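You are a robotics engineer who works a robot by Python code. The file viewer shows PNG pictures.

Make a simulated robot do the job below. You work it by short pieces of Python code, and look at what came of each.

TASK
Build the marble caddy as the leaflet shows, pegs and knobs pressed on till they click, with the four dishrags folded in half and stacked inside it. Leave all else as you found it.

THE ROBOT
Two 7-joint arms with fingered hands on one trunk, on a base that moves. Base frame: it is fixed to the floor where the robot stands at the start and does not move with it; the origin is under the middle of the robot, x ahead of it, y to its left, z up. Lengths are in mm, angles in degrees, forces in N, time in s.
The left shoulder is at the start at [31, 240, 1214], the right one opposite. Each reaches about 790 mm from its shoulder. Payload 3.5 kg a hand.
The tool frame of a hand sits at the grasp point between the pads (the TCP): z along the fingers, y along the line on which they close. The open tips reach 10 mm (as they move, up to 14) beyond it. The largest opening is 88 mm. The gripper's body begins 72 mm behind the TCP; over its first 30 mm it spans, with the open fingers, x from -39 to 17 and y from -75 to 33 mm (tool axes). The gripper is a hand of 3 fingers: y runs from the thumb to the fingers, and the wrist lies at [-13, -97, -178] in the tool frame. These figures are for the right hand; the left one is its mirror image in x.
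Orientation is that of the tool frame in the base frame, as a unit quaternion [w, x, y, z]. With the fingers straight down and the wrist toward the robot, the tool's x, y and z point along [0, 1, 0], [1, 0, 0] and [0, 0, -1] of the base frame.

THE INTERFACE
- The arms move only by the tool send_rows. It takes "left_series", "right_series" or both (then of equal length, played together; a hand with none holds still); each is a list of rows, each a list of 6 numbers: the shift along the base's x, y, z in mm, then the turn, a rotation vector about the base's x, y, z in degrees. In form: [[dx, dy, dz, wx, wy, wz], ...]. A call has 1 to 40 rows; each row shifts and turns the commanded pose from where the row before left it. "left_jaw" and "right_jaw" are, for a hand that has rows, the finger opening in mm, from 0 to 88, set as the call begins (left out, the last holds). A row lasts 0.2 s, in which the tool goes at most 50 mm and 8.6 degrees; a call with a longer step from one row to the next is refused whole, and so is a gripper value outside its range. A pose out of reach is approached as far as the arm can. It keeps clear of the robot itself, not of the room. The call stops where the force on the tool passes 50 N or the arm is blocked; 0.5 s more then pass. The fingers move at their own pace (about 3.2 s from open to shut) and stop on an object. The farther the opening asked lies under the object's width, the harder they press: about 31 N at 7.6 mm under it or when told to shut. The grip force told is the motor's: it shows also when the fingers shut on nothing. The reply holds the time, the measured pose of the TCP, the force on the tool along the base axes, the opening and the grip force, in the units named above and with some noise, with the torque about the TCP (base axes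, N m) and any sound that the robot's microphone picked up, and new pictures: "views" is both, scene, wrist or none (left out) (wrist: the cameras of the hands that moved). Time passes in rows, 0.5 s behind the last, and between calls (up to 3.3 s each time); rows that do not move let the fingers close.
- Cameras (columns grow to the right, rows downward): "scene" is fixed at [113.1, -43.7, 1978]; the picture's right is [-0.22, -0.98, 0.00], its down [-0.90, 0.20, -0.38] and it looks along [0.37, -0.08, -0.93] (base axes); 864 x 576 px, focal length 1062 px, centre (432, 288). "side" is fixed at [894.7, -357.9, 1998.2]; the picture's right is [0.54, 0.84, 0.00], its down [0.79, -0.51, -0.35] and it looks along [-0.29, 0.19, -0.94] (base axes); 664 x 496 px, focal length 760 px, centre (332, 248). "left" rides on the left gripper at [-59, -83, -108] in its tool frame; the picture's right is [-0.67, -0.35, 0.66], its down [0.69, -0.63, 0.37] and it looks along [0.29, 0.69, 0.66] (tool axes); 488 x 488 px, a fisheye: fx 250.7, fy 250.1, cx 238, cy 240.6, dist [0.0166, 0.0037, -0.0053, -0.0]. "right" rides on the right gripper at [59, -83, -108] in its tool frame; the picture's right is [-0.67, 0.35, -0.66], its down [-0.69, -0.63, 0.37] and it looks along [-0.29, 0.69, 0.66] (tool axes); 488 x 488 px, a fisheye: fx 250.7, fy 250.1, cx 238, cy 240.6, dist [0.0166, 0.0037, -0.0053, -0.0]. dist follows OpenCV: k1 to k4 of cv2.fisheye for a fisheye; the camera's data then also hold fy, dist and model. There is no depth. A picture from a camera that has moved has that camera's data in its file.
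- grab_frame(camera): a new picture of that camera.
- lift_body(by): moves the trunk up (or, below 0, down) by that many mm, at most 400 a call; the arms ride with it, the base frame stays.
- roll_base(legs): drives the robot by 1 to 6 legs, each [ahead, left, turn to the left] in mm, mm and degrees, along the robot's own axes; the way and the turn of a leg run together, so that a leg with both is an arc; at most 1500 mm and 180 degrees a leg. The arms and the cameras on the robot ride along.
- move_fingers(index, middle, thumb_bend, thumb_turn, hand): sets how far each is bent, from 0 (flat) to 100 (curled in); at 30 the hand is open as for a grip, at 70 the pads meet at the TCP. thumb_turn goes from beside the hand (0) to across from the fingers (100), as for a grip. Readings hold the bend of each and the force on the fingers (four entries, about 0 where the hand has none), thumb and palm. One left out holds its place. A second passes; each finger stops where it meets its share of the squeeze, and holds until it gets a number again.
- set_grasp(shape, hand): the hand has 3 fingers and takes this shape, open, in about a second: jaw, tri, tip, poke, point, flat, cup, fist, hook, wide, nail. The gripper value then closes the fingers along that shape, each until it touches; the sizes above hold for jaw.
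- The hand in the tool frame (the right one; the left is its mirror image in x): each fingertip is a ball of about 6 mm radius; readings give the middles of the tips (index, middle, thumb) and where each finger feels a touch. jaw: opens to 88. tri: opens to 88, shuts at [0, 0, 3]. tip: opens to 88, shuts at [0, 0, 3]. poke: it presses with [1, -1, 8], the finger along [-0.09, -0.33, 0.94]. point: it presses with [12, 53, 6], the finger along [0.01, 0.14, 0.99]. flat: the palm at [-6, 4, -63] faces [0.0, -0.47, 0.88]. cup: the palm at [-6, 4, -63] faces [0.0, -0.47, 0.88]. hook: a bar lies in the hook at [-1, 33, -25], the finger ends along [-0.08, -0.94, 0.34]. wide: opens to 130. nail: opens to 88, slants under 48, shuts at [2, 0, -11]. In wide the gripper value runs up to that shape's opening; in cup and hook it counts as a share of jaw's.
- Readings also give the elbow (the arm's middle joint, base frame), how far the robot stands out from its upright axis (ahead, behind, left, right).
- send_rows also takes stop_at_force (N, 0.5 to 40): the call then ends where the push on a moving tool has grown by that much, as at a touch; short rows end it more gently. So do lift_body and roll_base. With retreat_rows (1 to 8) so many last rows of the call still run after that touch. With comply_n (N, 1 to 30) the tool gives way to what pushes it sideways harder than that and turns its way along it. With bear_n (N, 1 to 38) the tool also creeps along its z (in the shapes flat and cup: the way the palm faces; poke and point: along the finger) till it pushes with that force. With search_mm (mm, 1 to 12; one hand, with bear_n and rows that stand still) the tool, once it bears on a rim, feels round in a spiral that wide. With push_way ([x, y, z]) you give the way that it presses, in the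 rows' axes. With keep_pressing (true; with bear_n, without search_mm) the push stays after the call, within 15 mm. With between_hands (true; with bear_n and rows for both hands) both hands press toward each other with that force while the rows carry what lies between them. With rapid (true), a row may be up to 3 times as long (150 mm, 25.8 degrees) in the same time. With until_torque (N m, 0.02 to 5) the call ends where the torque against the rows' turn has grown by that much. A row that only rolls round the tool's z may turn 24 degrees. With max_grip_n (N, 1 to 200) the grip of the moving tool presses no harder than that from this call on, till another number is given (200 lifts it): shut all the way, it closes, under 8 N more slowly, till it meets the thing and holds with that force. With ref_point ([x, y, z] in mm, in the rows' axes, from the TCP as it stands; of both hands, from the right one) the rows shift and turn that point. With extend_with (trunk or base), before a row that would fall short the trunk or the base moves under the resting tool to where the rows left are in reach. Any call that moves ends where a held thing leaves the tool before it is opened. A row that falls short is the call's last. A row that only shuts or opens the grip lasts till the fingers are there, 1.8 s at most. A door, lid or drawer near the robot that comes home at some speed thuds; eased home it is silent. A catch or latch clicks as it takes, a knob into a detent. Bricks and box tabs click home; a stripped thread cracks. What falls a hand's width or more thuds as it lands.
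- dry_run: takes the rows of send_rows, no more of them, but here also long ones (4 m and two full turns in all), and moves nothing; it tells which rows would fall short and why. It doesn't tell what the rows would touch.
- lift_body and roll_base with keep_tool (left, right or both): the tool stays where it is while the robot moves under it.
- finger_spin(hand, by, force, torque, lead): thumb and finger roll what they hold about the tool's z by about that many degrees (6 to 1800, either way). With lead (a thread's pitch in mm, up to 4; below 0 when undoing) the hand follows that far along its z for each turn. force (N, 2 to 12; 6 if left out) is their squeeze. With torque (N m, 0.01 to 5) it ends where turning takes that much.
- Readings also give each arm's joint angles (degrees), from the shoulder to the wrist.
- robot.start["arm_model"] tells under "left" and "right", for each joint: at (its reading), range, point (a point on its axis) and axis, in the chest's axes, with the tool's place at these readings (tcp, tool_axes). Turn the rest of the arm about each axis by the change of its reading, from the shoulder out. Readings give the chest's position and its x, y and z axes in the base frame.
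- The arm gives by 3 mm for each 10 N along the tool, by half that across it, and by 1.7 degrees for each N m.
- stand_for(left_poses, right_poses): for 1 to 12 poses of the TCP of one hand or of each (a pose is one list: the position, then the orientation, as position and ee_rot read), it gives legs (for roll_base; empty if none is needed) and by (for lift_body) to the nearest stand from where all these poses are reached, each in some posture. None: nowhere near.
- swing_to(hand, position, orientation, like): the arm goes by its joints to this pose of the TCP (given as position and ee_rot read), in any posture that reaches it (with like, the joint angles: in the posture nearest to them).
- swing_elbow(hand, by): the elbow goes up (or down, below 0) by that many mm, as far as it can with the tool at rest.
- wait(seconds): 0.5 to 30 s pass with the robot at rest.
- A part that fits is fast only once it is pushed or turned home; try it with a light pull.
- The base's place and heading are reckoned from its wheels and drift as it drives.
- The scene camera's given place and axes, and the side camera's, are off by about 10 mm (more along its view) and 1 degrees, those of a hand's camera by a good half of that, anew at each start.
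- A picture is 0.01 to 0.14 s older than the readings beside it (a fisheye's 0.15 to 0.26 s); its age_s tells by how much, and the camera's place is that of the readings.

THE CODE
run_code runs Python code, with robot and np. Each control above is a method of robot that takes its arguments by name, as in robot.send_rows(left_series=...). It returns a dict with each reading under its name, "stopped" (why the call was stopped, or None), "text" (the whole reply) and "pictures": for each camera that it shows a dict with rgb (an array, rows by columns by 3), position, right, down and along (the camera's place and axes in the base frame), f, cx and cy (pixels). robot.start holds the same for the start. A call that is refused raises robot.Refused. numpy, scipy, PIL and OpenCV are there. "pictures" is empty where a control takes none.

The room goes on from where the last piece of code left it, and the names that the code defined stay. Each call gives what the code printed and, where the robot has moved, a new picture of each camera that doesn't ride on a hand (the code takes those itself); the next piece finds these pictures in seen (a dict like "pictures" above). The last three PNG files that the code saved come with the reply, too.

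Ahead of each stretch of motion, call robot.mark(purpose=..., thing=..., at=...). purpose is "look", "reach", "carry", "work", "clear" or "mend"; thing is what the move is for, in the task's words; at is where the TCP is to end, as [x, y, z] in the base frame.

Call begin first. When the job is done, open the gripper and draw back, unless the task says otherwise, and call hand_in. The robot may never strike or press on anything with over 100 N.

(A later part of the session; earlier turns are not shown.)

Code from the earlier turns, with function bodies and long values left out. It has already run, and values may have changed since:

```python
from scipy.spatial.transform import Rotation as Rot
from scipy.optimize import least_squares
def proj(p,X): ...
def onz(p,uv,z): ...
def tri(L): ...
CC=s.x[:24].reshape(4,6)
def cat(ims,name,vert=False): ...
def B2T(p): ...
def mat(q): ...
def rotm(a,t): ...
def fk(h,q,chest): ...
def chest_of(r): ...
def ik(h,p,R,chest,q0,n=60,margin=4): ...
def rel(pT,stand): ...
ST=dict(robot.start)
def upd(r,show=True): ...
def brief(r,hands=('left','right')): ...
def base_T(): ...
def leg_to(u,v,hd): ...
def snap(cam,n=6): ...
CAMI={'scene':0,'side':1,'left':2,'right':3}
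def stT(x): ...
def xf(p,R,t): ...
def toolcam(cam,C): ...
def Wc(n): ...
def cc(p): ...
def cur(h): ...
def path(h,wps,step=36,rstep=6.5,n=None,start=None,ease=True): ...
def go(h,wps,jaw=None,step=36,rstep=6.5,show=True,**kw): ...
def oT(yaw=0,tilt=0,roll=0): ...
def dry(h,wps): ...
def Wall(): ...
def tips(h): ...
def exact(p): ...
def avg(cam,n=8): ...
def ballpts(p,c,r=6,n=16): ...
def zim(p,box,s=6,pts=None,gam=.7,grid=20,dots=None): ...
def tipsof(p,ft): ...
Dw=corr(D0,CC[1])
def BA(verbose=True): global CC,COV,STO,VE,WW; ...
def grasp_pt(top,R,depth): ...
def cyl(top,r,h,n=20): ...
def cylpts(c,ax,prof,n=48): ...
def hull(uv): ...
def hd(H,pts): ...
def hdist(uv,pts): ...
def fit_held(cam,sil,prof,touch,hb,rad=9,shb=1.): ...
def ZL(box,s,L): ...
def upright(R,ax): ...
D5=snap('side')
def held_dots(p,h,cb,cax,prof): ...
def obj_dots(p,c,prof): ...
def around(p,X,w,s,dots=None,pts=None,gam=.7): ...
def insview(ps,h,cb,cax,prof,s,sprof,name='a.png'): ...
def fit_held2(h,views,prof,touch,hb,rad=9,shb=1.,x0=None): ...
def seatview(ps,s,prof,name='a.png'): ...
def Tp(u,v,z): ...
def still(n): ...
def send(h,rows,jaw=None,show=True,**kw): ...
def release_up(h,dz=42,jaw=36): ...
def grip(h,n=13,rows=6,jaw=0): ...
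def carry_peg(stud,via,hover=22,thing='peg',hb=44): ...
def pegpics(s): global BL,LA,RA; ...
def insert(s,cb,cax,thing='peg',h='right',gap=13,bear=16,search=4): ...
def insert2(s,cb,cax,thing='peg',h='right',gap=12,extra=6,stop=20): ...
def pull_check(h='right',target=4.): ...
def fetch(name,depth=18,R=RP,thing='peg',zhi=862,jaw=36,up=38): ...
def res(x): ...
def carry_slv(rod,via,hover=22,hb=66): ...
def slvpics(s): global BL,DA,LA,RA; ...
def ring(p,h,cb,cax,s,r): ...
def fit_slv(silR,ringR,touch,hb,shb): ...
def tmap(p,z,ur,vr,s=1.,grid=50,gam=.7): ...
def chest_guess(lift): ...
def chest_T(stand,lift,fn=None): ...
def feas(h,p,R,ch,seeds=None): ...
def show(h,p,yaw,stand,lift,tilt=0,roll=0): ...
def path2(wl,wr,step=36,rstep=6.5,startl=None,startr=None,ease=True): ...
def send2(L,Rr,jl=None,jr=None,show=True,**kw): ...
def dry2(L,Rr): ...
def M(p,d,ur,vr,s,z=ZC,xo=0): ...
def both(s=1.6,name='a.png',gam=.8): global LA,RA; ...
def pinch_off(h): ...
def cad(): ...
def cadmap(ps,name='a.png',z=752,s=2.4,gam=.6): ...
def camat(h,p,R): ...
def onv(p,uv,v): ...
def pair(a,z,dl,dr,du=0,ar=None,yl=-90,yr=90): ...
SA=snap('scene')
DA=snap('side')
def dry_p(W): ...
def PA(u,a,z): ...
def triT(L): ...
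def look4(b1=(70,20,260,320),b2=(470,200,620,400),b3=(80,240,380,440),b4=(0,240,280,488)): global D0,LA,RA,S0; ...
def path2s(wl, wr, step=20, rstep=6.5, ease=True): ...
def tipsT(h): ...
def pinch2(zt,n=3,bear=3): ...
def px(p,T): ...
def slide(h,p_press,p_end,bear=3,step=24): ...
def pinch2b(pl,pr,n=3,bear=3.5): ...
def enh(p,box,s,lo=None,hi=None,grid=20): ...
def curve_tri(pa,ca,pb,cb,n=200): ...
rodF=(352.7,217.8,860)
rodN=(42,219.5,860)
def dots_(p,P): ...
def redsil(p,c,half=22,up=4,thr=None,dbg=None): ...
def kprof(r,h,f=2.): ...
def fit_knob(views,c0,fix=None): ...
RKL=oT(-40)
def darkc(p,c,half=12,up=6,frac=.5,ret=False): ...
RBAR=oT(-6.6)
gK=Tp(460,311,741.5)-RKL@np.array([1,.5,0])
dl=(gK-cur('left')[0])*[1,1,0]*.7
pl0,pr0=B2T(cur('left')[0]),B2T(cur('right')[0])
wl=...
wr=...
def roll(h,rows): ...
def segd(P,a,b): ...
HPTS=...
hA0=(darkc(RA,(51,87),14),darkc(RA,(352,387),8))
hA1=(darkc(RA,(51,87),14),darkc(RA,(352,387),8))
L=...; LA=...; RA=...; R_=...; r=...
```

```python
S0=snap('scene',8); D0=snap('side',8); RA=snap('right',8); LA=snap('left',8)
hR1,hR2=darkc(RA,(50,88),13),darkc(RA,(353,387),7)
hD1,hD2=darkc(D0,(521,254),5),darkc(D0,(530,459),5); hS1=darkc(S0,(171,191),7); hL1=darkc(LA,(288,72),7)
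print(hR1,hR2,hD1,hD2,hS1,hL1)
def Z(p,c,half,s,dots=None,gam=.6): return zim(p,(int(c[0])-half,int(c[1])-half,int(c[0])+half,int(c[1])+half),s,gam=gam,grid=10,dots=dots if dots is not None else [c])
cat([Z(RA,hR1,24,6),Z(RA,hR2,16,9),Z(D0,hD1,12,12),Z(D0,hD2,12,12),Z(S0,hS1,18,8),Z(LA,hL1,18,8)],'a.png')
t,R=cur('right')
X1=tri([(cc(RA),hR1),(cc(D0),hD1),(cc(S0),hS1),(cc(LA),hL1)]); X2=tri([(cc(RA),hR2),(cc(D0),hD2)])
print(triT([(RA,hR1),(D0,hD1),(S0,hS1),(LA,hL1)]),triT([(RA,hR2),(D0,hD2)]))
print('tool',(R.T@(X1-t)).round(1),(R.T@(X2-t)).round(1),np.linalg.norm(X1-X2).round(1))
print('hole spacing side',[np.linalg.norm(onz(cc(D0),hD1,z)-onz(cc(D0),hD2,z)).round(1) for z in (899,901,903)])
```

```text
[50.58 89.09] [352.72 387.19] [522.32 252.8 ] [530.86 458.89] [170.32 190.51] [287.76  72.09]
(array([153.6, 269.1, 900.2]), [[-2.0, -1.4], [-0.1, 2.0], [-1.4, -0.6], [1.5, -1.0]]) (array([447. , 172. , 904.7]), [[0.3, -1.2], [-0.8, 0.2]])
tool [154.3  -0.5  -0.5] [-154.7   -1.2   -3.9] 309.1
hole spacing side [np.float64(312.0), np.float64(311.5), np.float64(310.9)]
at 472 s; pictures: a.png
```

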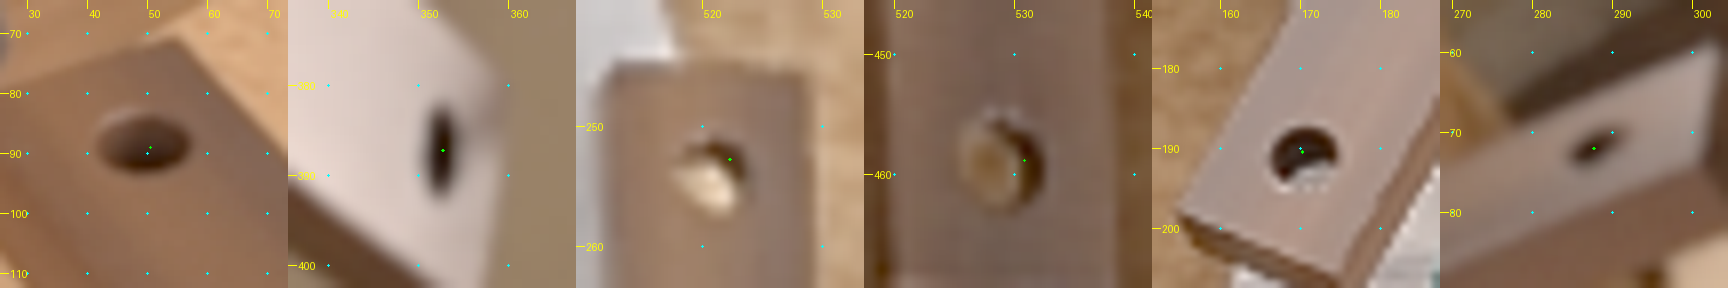

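```python
hR1=np.array([49.3,88.3]); hD1=np.array([520.7,254.3]); hD2=np.array([528.8,459.2]); hS1=np.array([170.4,191.3]); hL1=np.array([288.3,71.7])
X1=tri([(cc(RA),hR1),(cc(D0),hD1),(cc(S0),hS1),(cc(LA),hL1)]); X2=tri([(cc(RA),hR2),(cc(D0),hD2)])
print(triT([(RA,hR1),(D0,hD1),(S0,hS1),(LA,hL1)]),triT([(RA,hR2),(D0,hD2)]))
H1,H2=R.T@(X1-t),R.T@(X2-t); print('tool',H1.round(1),H2.round(1),np.linalg.norm(X1-X2).round(1))
VA=dict(t=t,R=R,R_=RA,L=LA,S=S0,D=D0)
robot.mark(purpose='carry',thing='dark bar',at=Tp(197.3,218.7,890).round().tolist())
r=upd(robot.lift_body(by=150,keep_tool='both'),False); brief(r)
RPL=oT(89.67)
wl=[(Tp(150,385,895),oT(-78)),(Tp(92,325,890),oT(-90))]
wr=[(Tp(245,220,897),oT(84)),(Tp(197.3,219.3,890),RPL)]
L,R_=path2s(wl,wr,step=26,rstep=5)
d=dry2(L,R_); print(len(L),d)
if not r['stopped'] and 'every row' in d[0]:
    r=send2(L,R_)
    S0=snap('scene',8); D0=snap('side',8); RA=snap('right',8); LA=snap('left',8)
    cat([zim(LA,(0,0,488,488),1.7,gam=.6,grid=50,dots=dots_(LA,[rodN,rodF])),zim(RA,(0,0,488,488),1.7,gam=.55,grid=50,dots=dots_(RA,[rodN,rodF]))],'a.png')
```

```text
(array([153.4, 267.9, 899.7]), [[-2.3, 0.7], [0.7, 0.7], [-0.4, -1.0], [1.2, -0.8]]) (array([446.7, 170.6, 904.5]), [[-0.1, 0.4], [0.3, -0.1]])
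tool [154.1  -1.7  -0. ] [-154.9   -2.6   -3.6] 309.1
t 475.4 stopped: None []
  left pos [841.6, 264.5, 894.3] T [215.2 454.8 894.3] F [-0.8, 0.1, 0.5] M [-0.01, -0.07, -0.11] gap 13.9 grip 15.3
  right pos [849.0, 15.7, 899.2] T [300.3 220.9 899.2] F [0.8, -0.8, -1.3] M [0.12, 0.19, -0.14] gap 19.4 grip 15.0
9 ['every row is in reach', 'left fingertips at the last pose, as now bent (base frame): [[674.0, 171.0, 888.0], [689.0, 167.0, 888.0], [688.0, 196.0, 888.0]]']
t 477.6 stopped: None ["left joints allow a turn about the tool's z of: [100.0, -100.0]", "right joints allow a turn about the tool's z of: [100.0, -60.0]"]
  left pos [683.2, 179.9, 891.0] T [ 91.4 324.7 891. ] F [-0.8, 2.0, -1.0] M [-0.31, 0.02, 0.19] gap 13.9 grip 15.6
  right pos [750.1, 46.4, 891.0] T [196.8 219.  891. ] F [0.4, 0.2, 0.6] M [-0.17, 0.16, -0.17] gap 19.4 grip 14.5
  elbows [  72.  706. 1030.] [-12.  -0. 929.] q [75.8, 36.0, -62.0, 115.0, 96.1, -73.5, 20.3] [46.1, 36.7, -11.4, 101.7, 122.1, -123.0, -1.6]
at 478 s; pictures: scene, side, a.png
```

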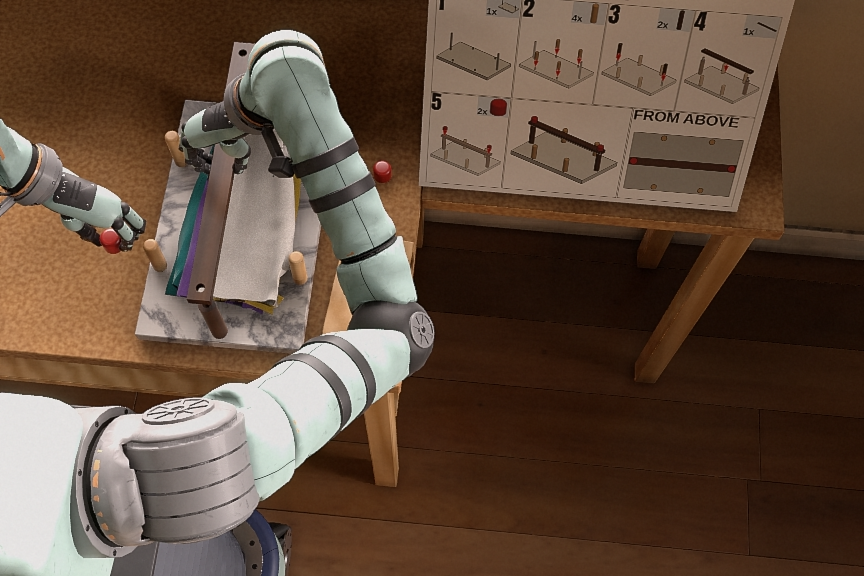

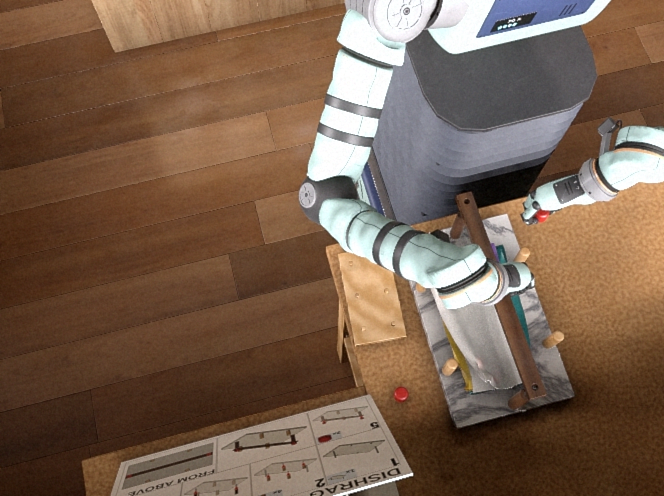

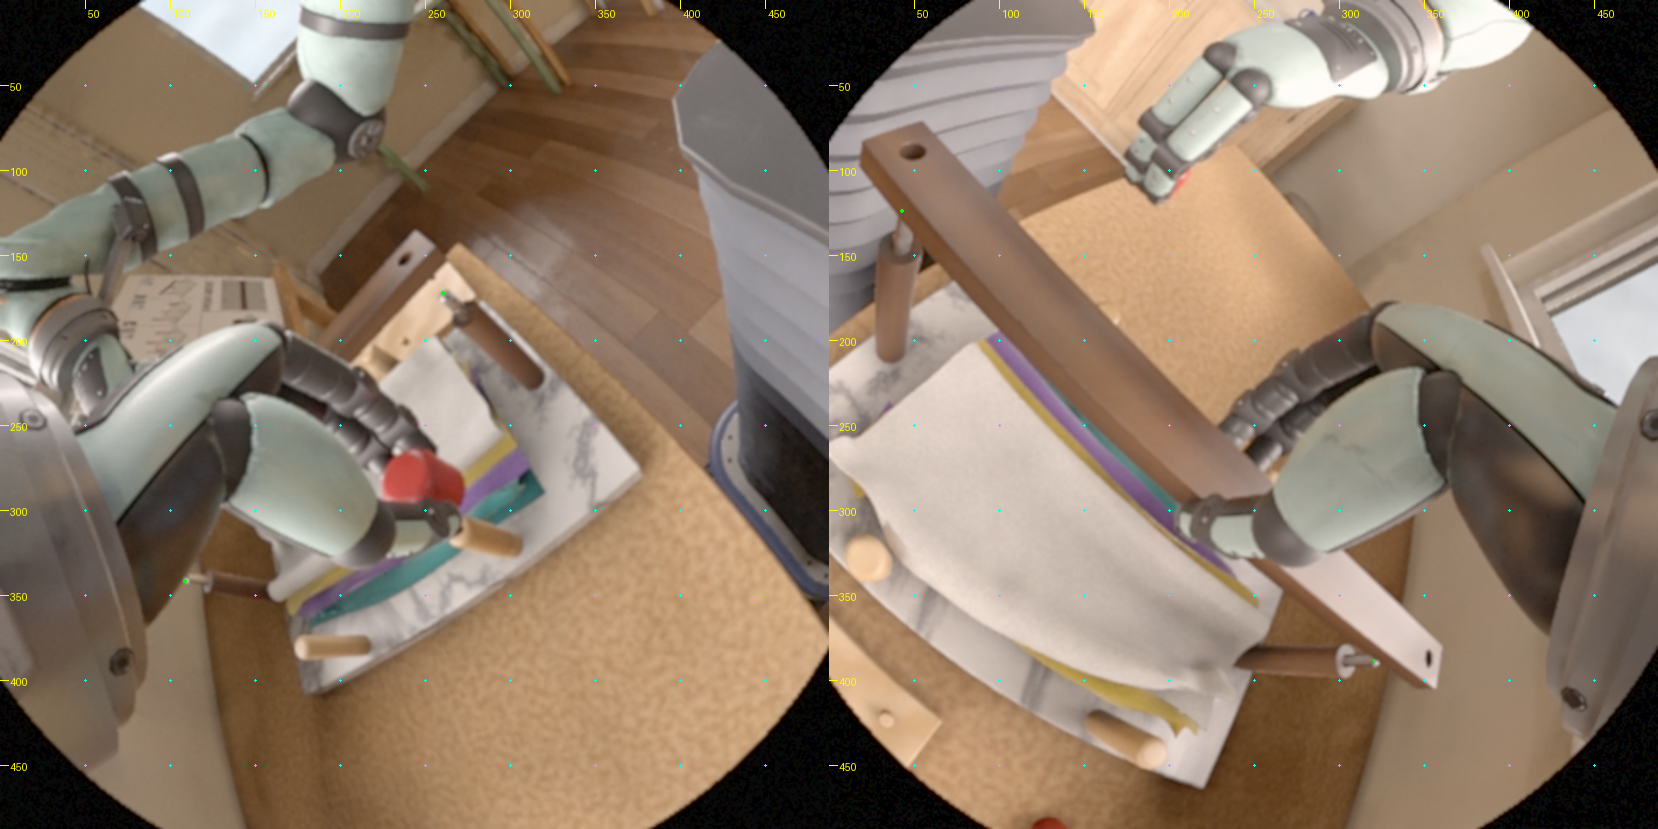

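```python
t,R=cur('right'); h1T,h2T=B2T(t+R@H1),B2T(t+R@H2); print(h1T,h2T)
def ring(p,T,r,n=16): return [px(p,(T[0]+r*np.cos(a),T[1]+r*np.sin(a),T[2])) for a in np.linspace(0,2*np.pi,n,endpoint=False)]
def ZR(p,T,r,half,s,gam=.6,more=()):
    c=px(p,T); d=[c]+ring(p,T,r)
    for T2,r2 in more: d+=ring(p,T2,r2,24)
    return Z(p,c,half,s,d,gam)
cat([ZR(S0,h1T,4.8,13,11),ZR(S0,h2T,4.8,11,13),ZR(D0,h1T,4.8,10,14.3),ZR(D0,h2T,4.8,10,14.3),ZR(LA,h1T,4.8,16,9),ZR(RA,h2T,4.8,13,11)],'a.png')
sN=(42,219.5,839.7); sF=(352.7,217.8,839.7)
cat([ZR(VA['S'],rodN,3.8,20,7.2,more=[(sN,10)]),ZR(VA['D'],rodN,3.8,13,11,more=[(sN,10)]),ZR(LA,rodN,3.8,24,6,more=[(sN,10)]),ZR(RA,(42,219.5,849),3.8,24,6,more=[(sN,10)]),ZR(RA,(352.7,217.8,850),.1,20,7.2,more=[(sF,10),(rodF,3.8)]),ZR(LA,(352.7,217.8,850),.1,16,9,more=[(sF,10),(rodF,3.8)])],'b.png')
cat([ZR(p,T,3.8,16,9,more=[(s_,10)]) for p in (SA,DA) for T,s_ in ((rodN,sN),(rodF,sF))]+[ZR(Dw,rodF,3.8,16,9),ZR(D5,rodN,3.8,16,9)],'c.png')
```

```text
[ 42.68 217.31 890.66] [351.7  216.32 894.93]
at 478 s; pictures: a.png, b.png, c.png
```

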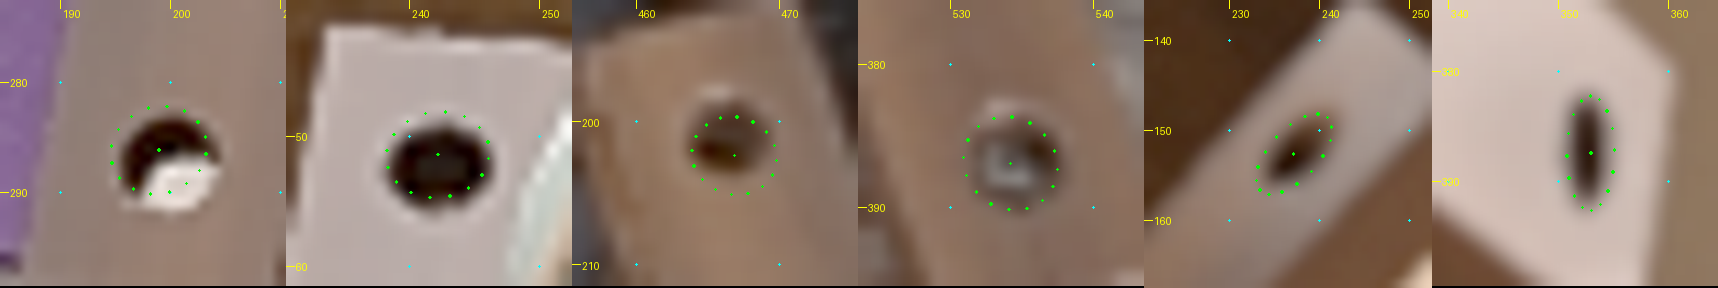

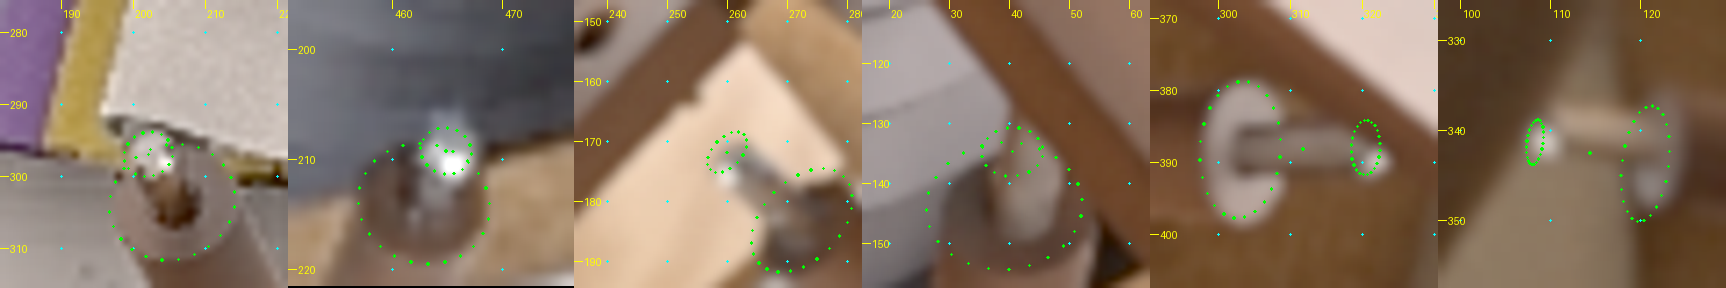

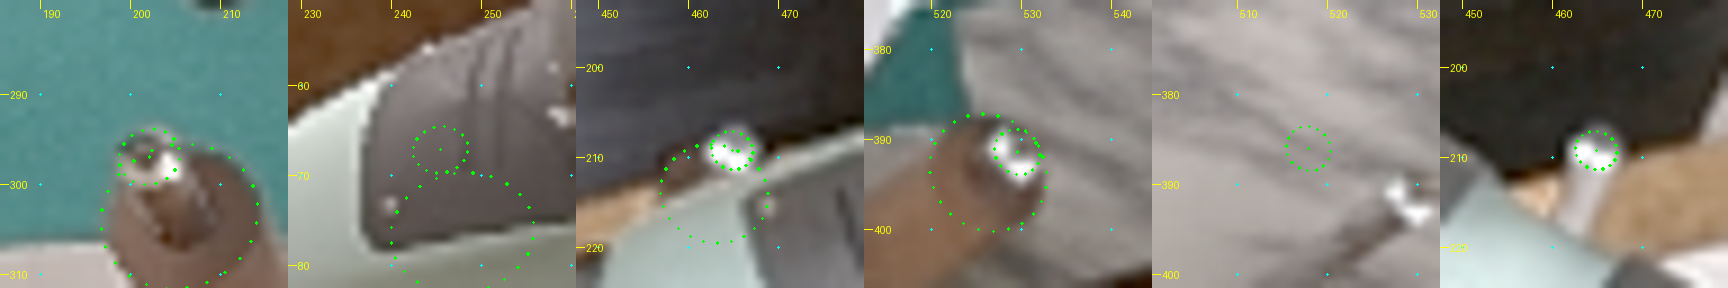

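```python
hRn=np.array([48.7,88.5]); cat([ZR(RA,h1T,4.8,16,12)],'a.png')
print('near fixed',triT([(S0,(200.0,287.3)),(D0,(466.6,201.1))]))
print('far fixed',triT([(S0,(242.4,52.4)),(D0,(534.5,386.8))]))
print('near all',triT([(S0,(200.0,287.3)),(D0,(466.6,201.1)),(LA,(237.2-1,152.9-2.3)),(RA,hRn-[1.3,0])]))
print('far all',triT([(S0,(242.4,52.4)),(D0,(534.5,386.8)),(RA,(352.8-.8,386.8-.5))]))
print('near hands',triT([(LA,(237.2-1,152.9-2.3)),(RA,hRn-[1.3,0])]))
for z in (890,892,894): print(z,[B2T(onz(cc(p),uv,z)).round(1)[:2].tolist() for p,uv in ((S0,(200.0,287.3)),(D0,(466.6,201.1)),(RA,hRn-[1.3,0]),(LA,(236.2,150.6)))],[B2T(onz(cc(p),uv,z)).round(1)[:2].tolist() for p,uv in ((S0,(242.4,52.4)),(D0,(534.5,386.8)),(RA,(352,386.3)))])
print(Rot.from_matrix(R@RPL.T).as_rotvec(degrees=True).round(2))
```

```text
near fixed (array([ 41. , 216.4, 892.1]), [[-0.7, -0.2], [-0.5, 0.1]])
far fixed (array([351.5, 216.8, 893.4]), [[-0.4, -0.1], [-0.4, 0.1]])
near all (array([ 41.7, 216.6, 891.6]), [[-0.7, -0.6], [-0.3, 0.6], [0.7, 0.2], [-1.2, -1.4]])
far all (array([351.4, 216.9, 893.8]), [[-0.6, -0.3], [-0.2, -0.1], [-0.2, 0.5]])
near hands (array([ 42.4, 216.6, 891.8]), [[-0.1, 0.7], [-0.6, -0.8]])
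890 [[41.7, 216.1], [40.2, 217.9], [41.5, 217.9], [42.0, 212.5]] [[353.6, 217.1], [351.2, 218.4], [359.6, 220.6]]
892 [[40.9, 215.6], [40.9, 217.3], [43.5, 216.3], [41.9, 216.1]] [[352.3, 216.6], [351.4, 217.8], [355.4, 219.0]]
894 [[40.1, 215.0], [41.7, 216.6], [45.5, 214.7], [41.8, 219.6]] [[350.9, 216.1], [351.6, 217.1], [351.3, 217.3]]
[-0.13 -0.09  0.33]
at 478 s; pictures: a.png
```

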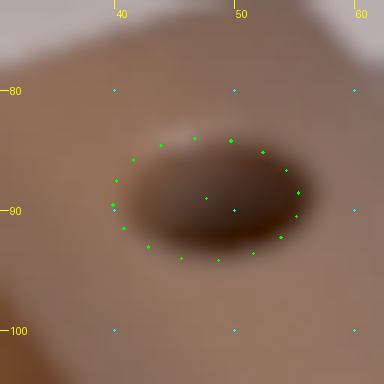

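```python
def bar_fix(hn,hf,dz,gain=1.):
    # rows-free target: shift and turn that puts the holes over the rods
    t,R=cur('right'); hn,hf=np.array(hn,float),np.array(hf,float); rn,rf=np.array(rodN),np.array(rodF)
    a=np.arctan2(*(rf-rn)[1::-1])-np.arctan2(*(hf-hn)[1::-1]); d=((rn+rf)-(hn+hf))/2; d[2]=0
    dB=Tp(*d)-Tp(0,0,0); print('shift',d.round(2),'turn',np.degrees(a).round(2))
    return np.r_[dB[:2]*gain,dz,0,0,np.degrees(a)*gain]
c=bar_fix((41.5,216.5,891.8),(351.6,216.9,893.7),-18)
t0_,R0_=cur('right')
rows=[(c*np.array([w,w,w2,0,0,w])).round(3).tolist() for w,w2 in ((.4,.2),(.4,.35),(.2,.3),(0,.15))]
r=send('right',rows)
t,R=cur('right'); print('moved',(t-t0_).round(2),Rot.from_matrix(R@R0_.T).as_rotvec(degrees=True).round(2),'asked',c.round(2))
def barlook(z=873.8):
    global S0,D0,RA,LA
    S0=snap('scene',8); D0=snap('side',8); RA=snap('right',8); LA=snap('left',8)
    n=(rodN[0],rodN[1],z); f=(rodF[0],rodF[1],z+1.9)
    cat([ZR(S0,n,4.8,11,13),ZR(S0,f,4.8,11,13),ZR(D0,n,4.8,8,18),ZR(D0,f,4.8,8,18)],'a.png')
    cat([ZR(LA,n,4.8,30,6.5,more=[(rodN,3.8),(sN,10)]),ZR(RA,n,4.8,39,5,more=[(sN,10)]),ZR(RA,f,4.8,30,6.5,more=[(sF,10)])],'b.png')
    print([px(p,T).round(1).tolist() for p,T in ((S0,n),(S0,f),(D0,n),(D0,f),(LA,n),(RA,n),(RA,f))])
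barlook(891.8+t[2]-t0_[2])
```

```text
shift [0.8  1.95 0.  ] turn -0.39
t 478.6 stopped: None ["right joints allow a turn about the tool's z of: [130.0, -70.0]"]
  right pos [751.6, 47.9, 873.3] T [197.8 220.9 873.3] F [0.5, -0.1, 0.6] M [-0.15, 0.16, -0.25] gap 19.4 grip 14.4
moved [  1.5   1.5 -17.7] [ 0.04  0.23 -0.34] asked [  1.37   1.6  -18.     0.     0.    -0.39]
[[199.7, 292.2], [243.5, 59.7], [466.3, 205.8], [532.2, 389.6], [250.9, 163.5], [45.1, 87.1], [352.1, 386.5]]
at 479 s; pictures: scene, side, a.png, b.png
```

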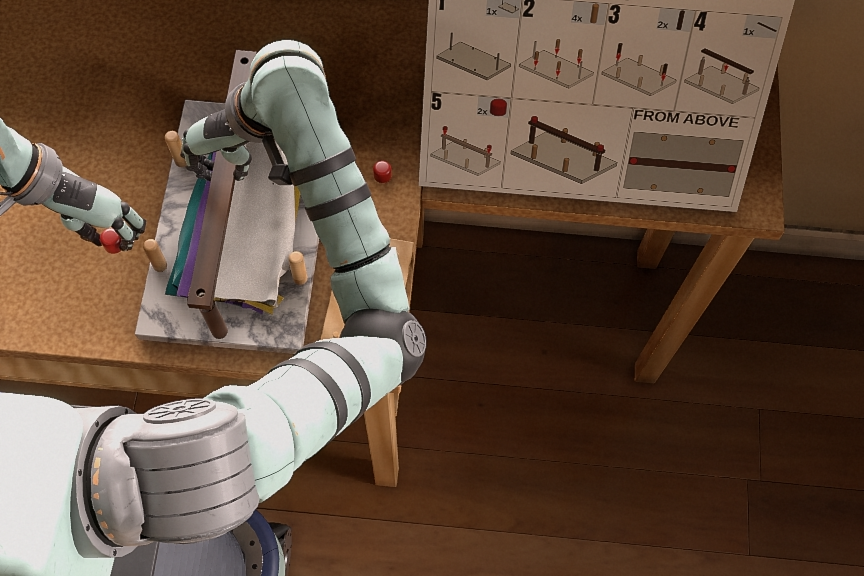

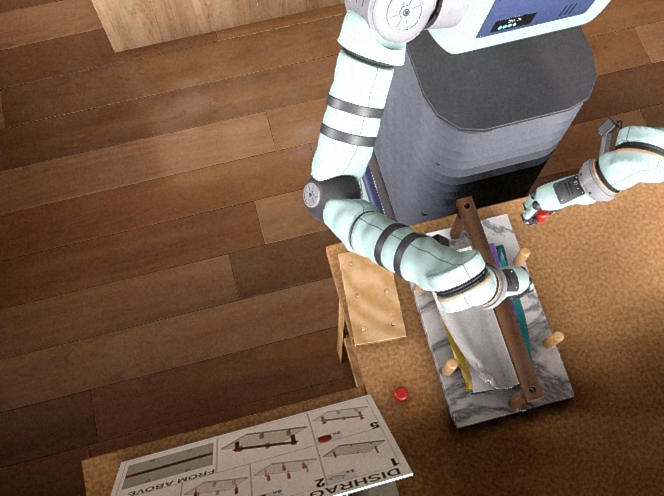

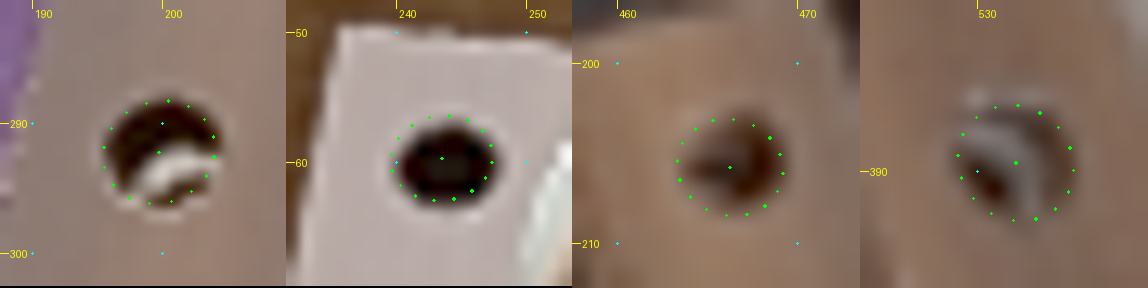

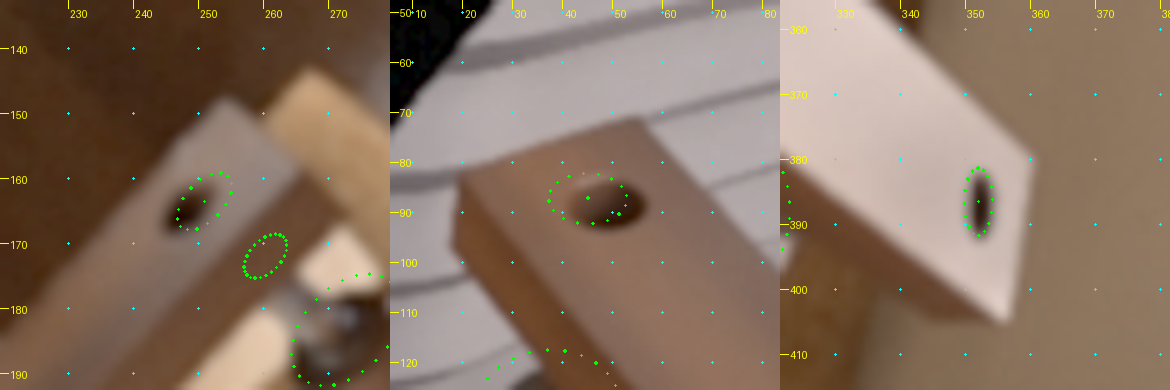

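```python
a=triT([(S0,(200.1,292.3)),(D0,(466.5,205.6)),(LA,(248.8-1,164.6-2.3)),(RA,hRn-[1.3,0])]); b=triT([(S0,(243.8,60.3)),(D0,(532.2,389.5)),(RA,(352.2-.8,387.3-.5))]); print(a,b)
c=bar_fix(a[0],b[0],-10.5,gain=.6)
robot.mark(purpose='work',thing='dark bar (over the rods)',at=Tp(197.8,220.9,849).round().tolist())
t0_,R0_=cur('right')
rows=[(c*np.array([w,w,w2,0,0,w])).round(3).tolist() for w,w2 in ((.7,.15),(.3,.2),(0,.22),(0,.22),(0,.21))]+still(1)
r=send('right',rows,stop_at_force=6)
t,R=cur('right'); print('moved',(t-t0_).round(2),Rot.from_matrix(R@R0_.T).as_rotvec(degrees=True).round(2),ST['right_touch'],ST['right_finger forces'])
barlook(a[0][2]+t[2]-t0_[2])
```

```text
(array([ 42.8, 219.1, 875.5]), [[-0.1, -1.2], [-0.1, 0.4], [1.4, 0.8], [-1.8, -2.3]]) (array([352.5, 217.7, 875.4]), [[-0.2, -0.2], [-0.3, 0.0], [-0.1, -0.2]])
shift [-0.3   0.25  0.  ] turn -0.05
t 480.0 stopped: None ["right joints allow a turn about the tool's z of: [130.0, -80.0]"]
  right pos [751.9, 48.3, 862.7] T [197.9 221.3 862.7] F [0.0, -0.6, -0.2] M [-0.02, 0.19, -0.17] gap 19.4 grip 15.4
moved [  0.3   0.4 -10.6] [-0.02 -0.11  0.  ] [[6.5, 12.7, 2.9], [-9.7, 12.8, 2.6], [1.8, -14.4, 2.1]] [9.4, 5.4, 0.0, 0.0, 14.7, 0.1]
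[[201.3, 295.3], [244.6, 64.0], [465.4, 208.0], [530.6, 390.6], [257.1, 169.0], [45.0, 85.1], [353.5, 386.8]]
at 480 s; pictures: scene, side, a.png, b.png
```

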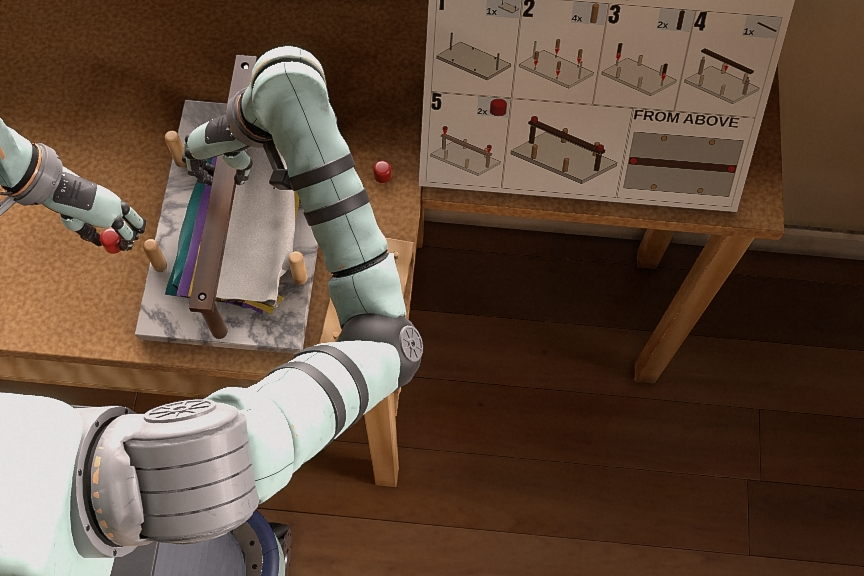

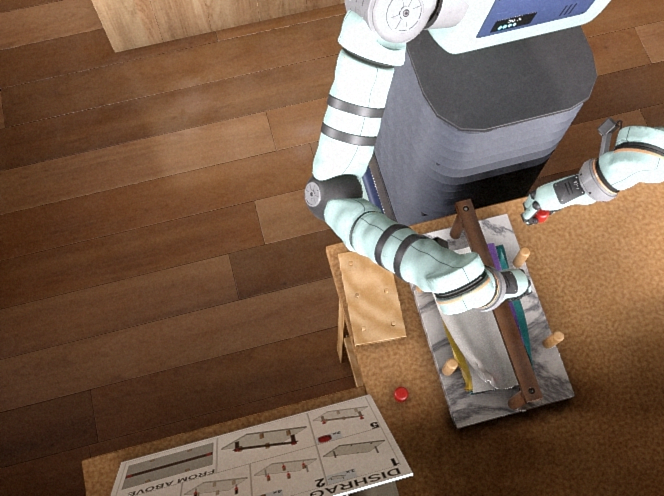

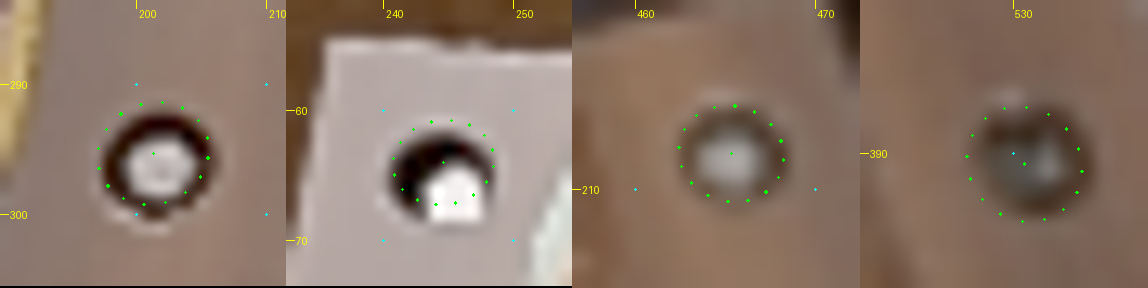

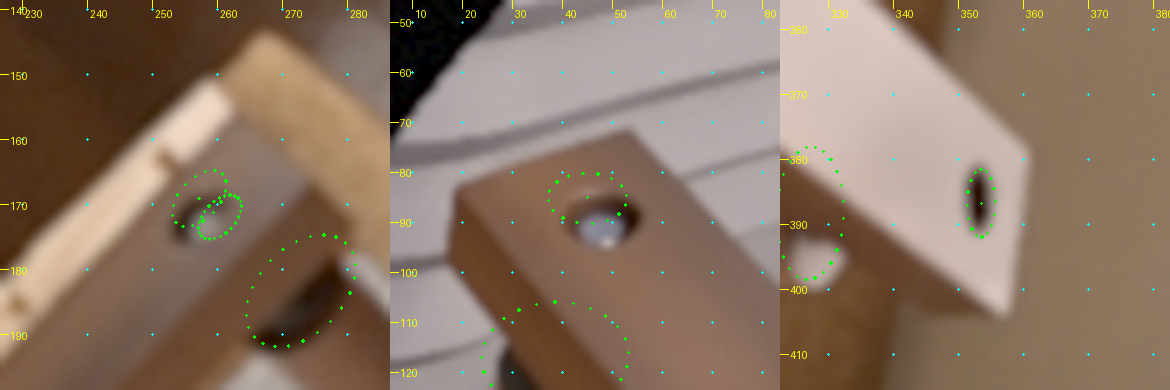

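```python
t0_,R0_=cur('right')
rows=[[0,0,-3.2,0,0,0]]*3+[[0,0,-2.2,0,0,0]]*2+[[0,0,-1.2,0,0,0]]*2+still(2)
r=send('right',rows,stop_at_force=6)
t,R=cur('right'); print('moved',(t-t0_).round(2),Rot.from_matrix(R@R0_.T).as_rotvec(degrees=True).round(2),ST['right_touch'],ST['right_finger forces'],r.get('right_mean force'))
barlook(850)
```

```text
t 482.2 stopped: stopped in row 8 (right hand): the force on the tool changed by as much as was asked; the commanded pose now lies on the row's line, as far along as the tool got ["right joints allow a turn about the tool's z of: [130.0, -220.0]", "stopped in row 8 (right hand): the force on the tool changed by as much as was asked; the commanded pose now lies on the row's line, as far along as the tool got"]
  right pos [751.5, 48.4, 849.5] T [197.5 221.3 849.5] F [0.9, -1.2, 1.1] M [0.0, 0.17, -0.08] gap 19.4 grip 15.1
moved [ -0.4   0.1 -13.2] [0. 0. 0.] [[6.1, 12.6, 3.6], [-9.6, 11.5, 3.2], [0.7, -14.1, 2.4]] [9.3, 5.6, 0.0, 0.1, 15.2, 0.0] None
[[203.8, 300.2], [246.4, 70.9], [463.9, 211.6], [528.2, 392.3], [266.6, 177.7], [44.9, 87.8], [351.6, 387.1]]
at 482 s; pictures: scene, side, a.png, b.png
```

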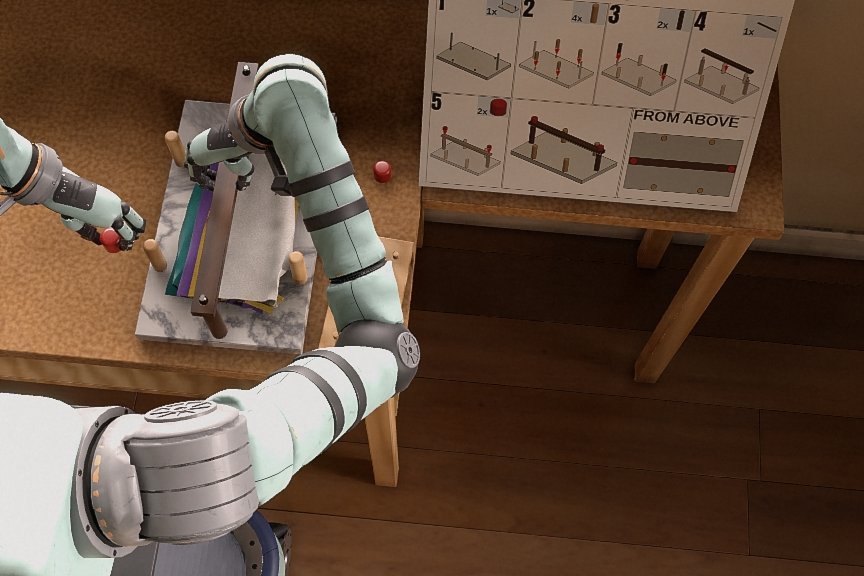

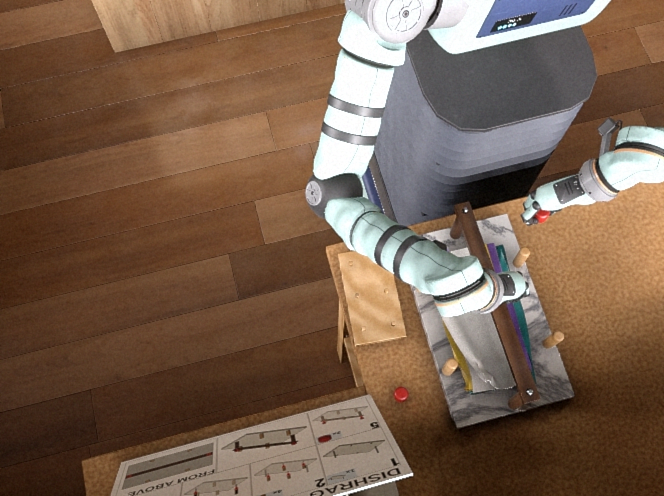

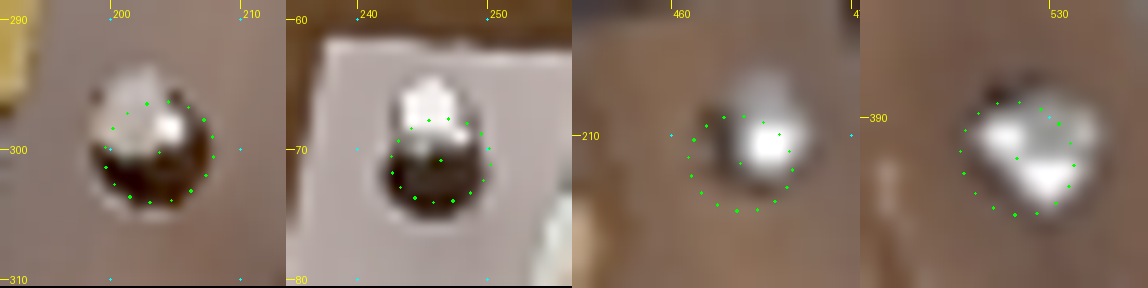

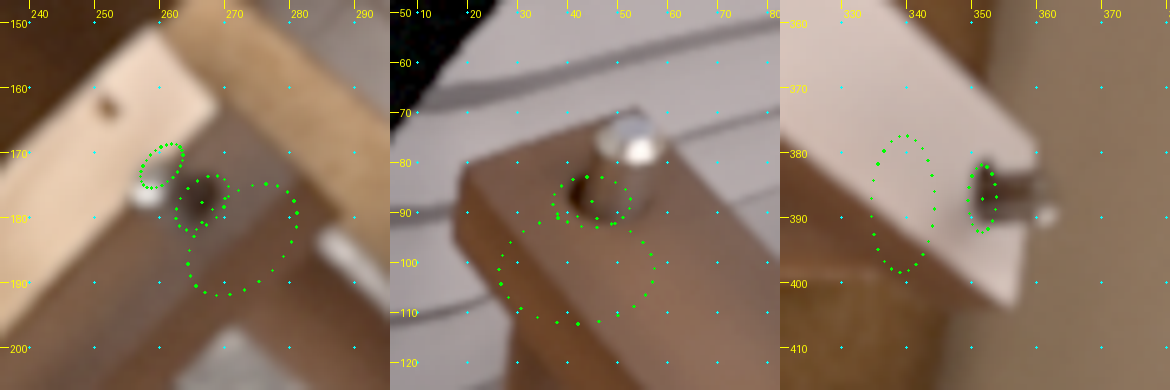

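```python
def knob_dots(p,h,c,ax,r=11.5,H=19):
    t,R=cur(h); P=cylpts(c,ax,[(0,r),(H-3,r),(H,r-3)],28); return proj(cc(p),t+P@R.T)
tl,Rl=cur('left'); c0=np.array([0.8,-1.5,12.3]); ax0=np.array([0,0,-1.])
sL=redsil(LA,(248,282),34); sS=redsil(S0,px(S0,B2T(tl)),20); sD=redsil(D0,px(D0,B2T(tl)),14)
print(ST['left_touch'],ST['left_fingertips'])
cat([Z(LA,(248,283),34,9,knob_dots(LA,'left',c0,ax0)),Z(S0,px(S0,B2T(tl)),20,15,knob_dots(S0,'left',c0,ax0)),Z(D0,px(D0,B2T(tl)),14,21,knob_dots(D0,'left',c0,ax0))],'a.png')
cat([Z(LA,(248,283),34,9,sL[::5]),Z(S0,px(S0,B2T(tl)),20,15,sS[::4]),Z(D0,px(D0,B2T(tl)),14,21,sD[::3])],'b.png')
```

```text
[[-4.4, 10.2, 2.0], [7.4, 7.7, 2.9], [-0.3, -11.7, 2.4]] [[-4.0, 12.9, 2.6], [9.0, 11.6, 2.3], [1.0, -16.4, 2.6]]
at 482 s; pictures: a.png, b.png
```

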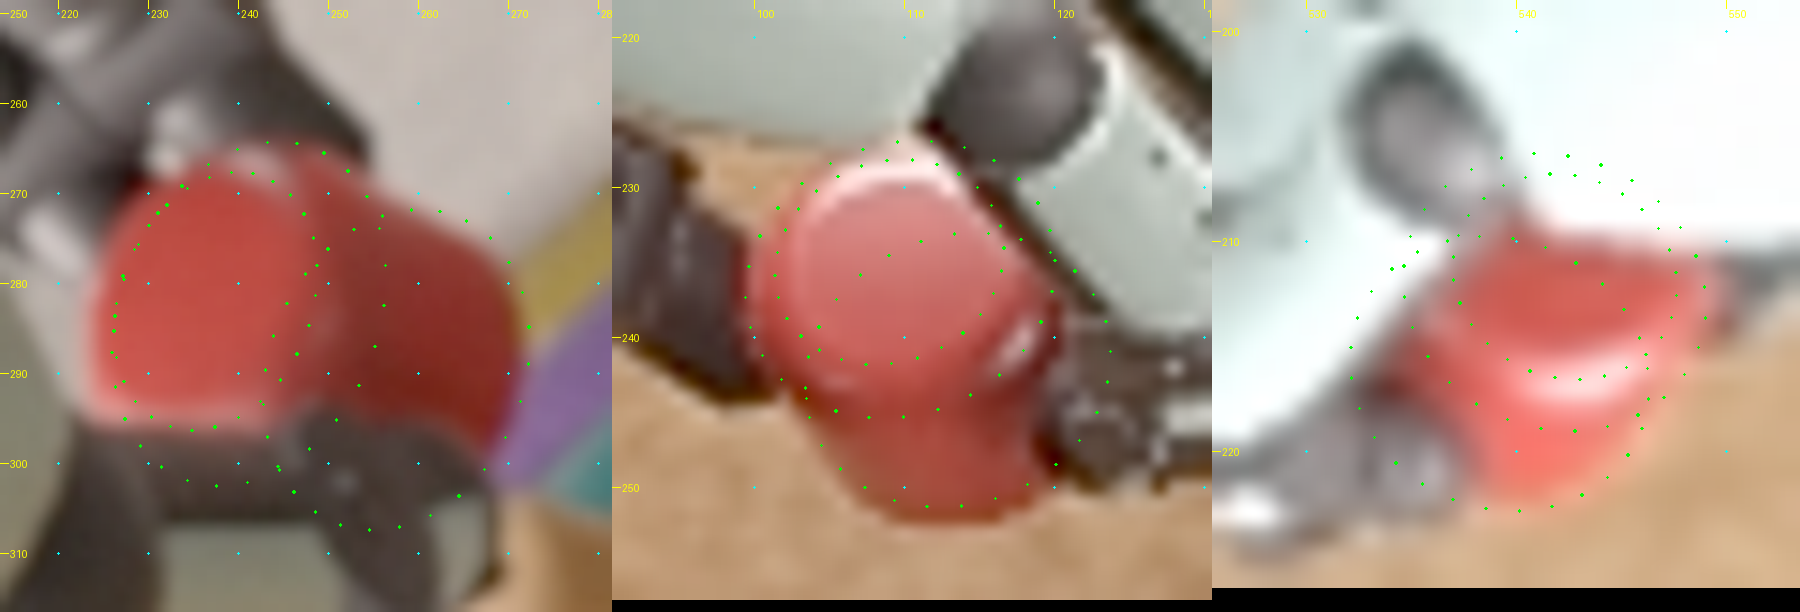

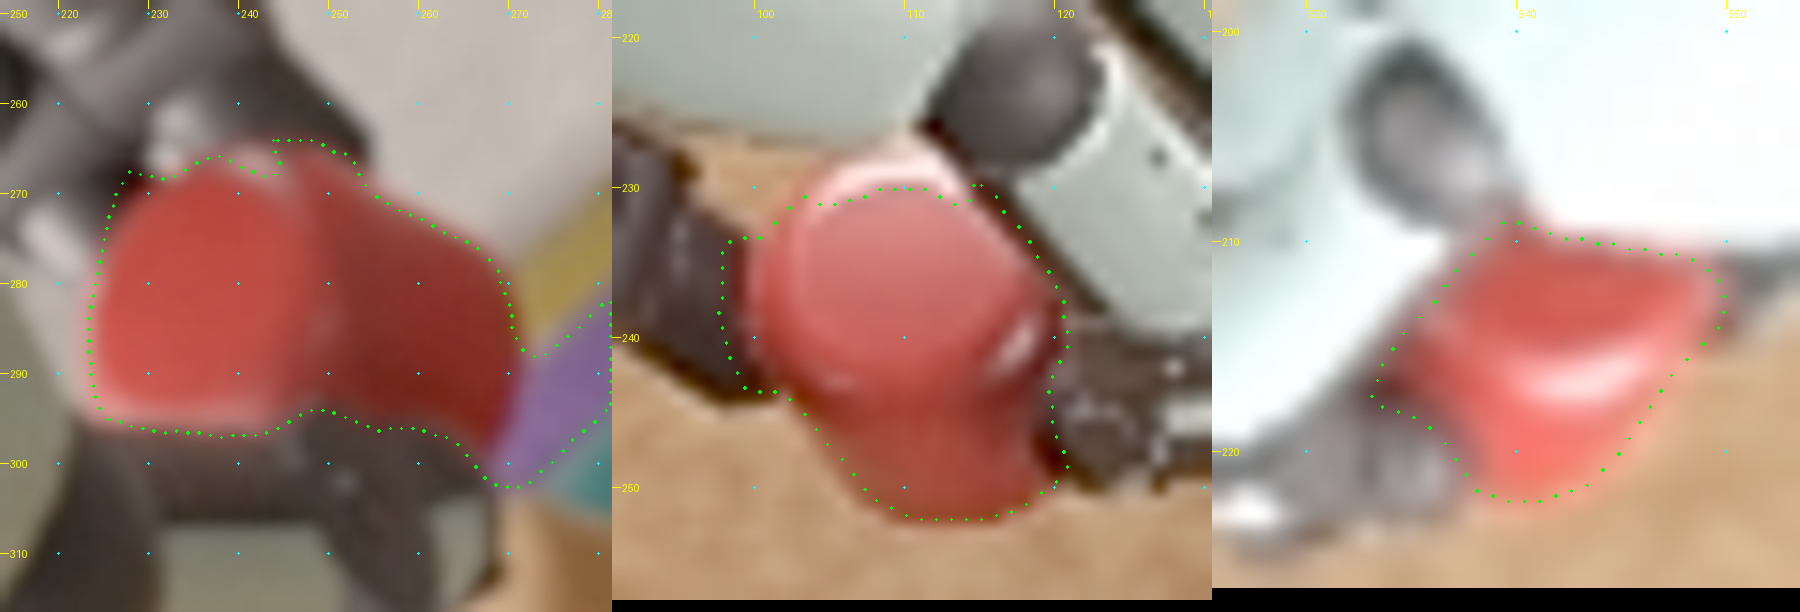

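```python
def headprof(r2,H,f=3.): return [(H-f+f*np.sin(a),r2-f+f*np.cos(a)) for a in np.radians([-60,-30,0,30,60,90])]
def fit_knob_held(h,views,touch,x0,shape=None,tR=None,stilt=.04):
    t,R=tR or cur(h)
    def un(x):
        ax=np.array([x[3],x[4],-1]); ax/=np.linalg.norm(ax); return x[:3],ax,(x[5:8] if shape is None else shape)
    def res(x):
        c,ax,(r1,r2,H)=un(x); Pb=cylpts(c,ax,[(0,r1),(H-5,r1)]); Ph=cylpts(c,ax,headprof(r2,H)); r=[x[3:5]/stilt,[(x[5]-11)/3,(x[6]-12)/3,(x[7]-20)/5]]
        for p,sh,sb in views:
            f=(lambda P: proj(toolcam(h,CC[CAMI[h]]),P)) if p['cam']==h else (lambda P: proj(cc(p),t+P@R.T))
            w=.6 if p['cam']==h else .6
            if len(sh): r.append(hdist(f(Ph),sh)/w)
            if len(sb): r.append(hdist(f(Pb),sb)/w)
        for tt in touch:
            d=np.array(tt)-c; r.append([(np.linalg.norm(d-ax*(d@ax))-r1)/.7])
        return np.concatenate(r)
    s=least_squares(res,np.r_[x0,0,0,11,12,20],x_scale=[1,1,1,.02,.02,1,1,1]); c,ax,sh=un(s.x)
    print('bottom',c.round(2),'axis',ax.round(3),'tilt',np.degrees(np.arccos(-ax[2])).round(1),'shape',np.round(sh,1),'rms',np.sqrt(np.mean(s.fun**2)).round(2),s.fun[5:].round(1))
    return c,ax,sh
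vL=(LA,[(223,285),(223.5,280),(225.3,274),(228.5,269),(234,265.8),(240,263.8),(246,263.5),(250,265.2)],[(258,271.3),(263,273.7),(267,276.5),(270,281),(271.3,286),(271,292),(269.5,297)])
vS=(S0,[(99.6,237),(100.3,233),(102,230),(104.5,227.8),(108,226.5),(100.5,241)],[(104,246),(106.5,250),(109,251.8),(113,252.6),(117,251.8),(119.5,250)])
vD=(D0,[(549.6,213),(548.8,215.5)],[(546.3,218.7),(544,221.3),(541,222.6),(538.5,222.2)])
TL=np.mean([[[-4.4,10.2,2.0],[7.4,7.7,2.9],[-0.3,-11.7,2.4]],[[-3.6,9.6,3.1],[6.4,8.5,2.4],[-0.6,-13.1,1.9]],[[-4.0,9.6,3.2],[5.8,7.5,1.5],[-0.7,-12.3,1.3]]],0)
cK,aK,shK=fit_knob_held('left',[vL,vS,vD],TL,c0)
_=fit_knob_held('left',[vL],TL,c0,shape=shK)
_=fit_knob_held('left',[vS,vD],[],c0,shape=shK)
```

```text
bottom [ 0.76 -1.2  12.49] axis [-0.01  0.03 -1.  ] tilt 1.8 shape [11.2 11.9 20.6] rms 0.9 [-0.6 -0.1  0.9  1.5 -0.5 -1.1  0.1  0.5 -0.7 -0.5 -1.1 -1.3 -1.  -0.6 -0.1 -0.5 -0.6 -0.3 -0.1 -0.3 -0.   0.4  1.4  2.   2.3  2.1  1.2  1.   0.7  0.7  0.2
  0.  -0.7  0.7 -0.9  0.5]
bottom [ 1.14 -0.98 12.3 ] axis [-0.04 -0.01 -1.  ] tilt 2.4 shape [11.2 11.9 20.6] rms 0.59 [-1.2 -0.5  0.7  1.3 -0.5 -0.8  0.3  0.4 -0.3  0.1 -0.3 -0.5 -0.4 -0.2  0.2  0.9 -0.8  0.3]
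bottom [ 0.18 -1.6  14.28] axis [ 0.04  0.01 -1.  ] tilt 2.2 shape [11.2 11.9 20.6] rms 0.53 [-0.6 -0.3  0.3  0.7  0.6 -0.6 -0.4  0.   0.5  0.8  0.8  0.1  0.8  0.2  0.5  0.3 -0.1 -1. ]
at 482 s; pictures: none, as the robot has not moved
```

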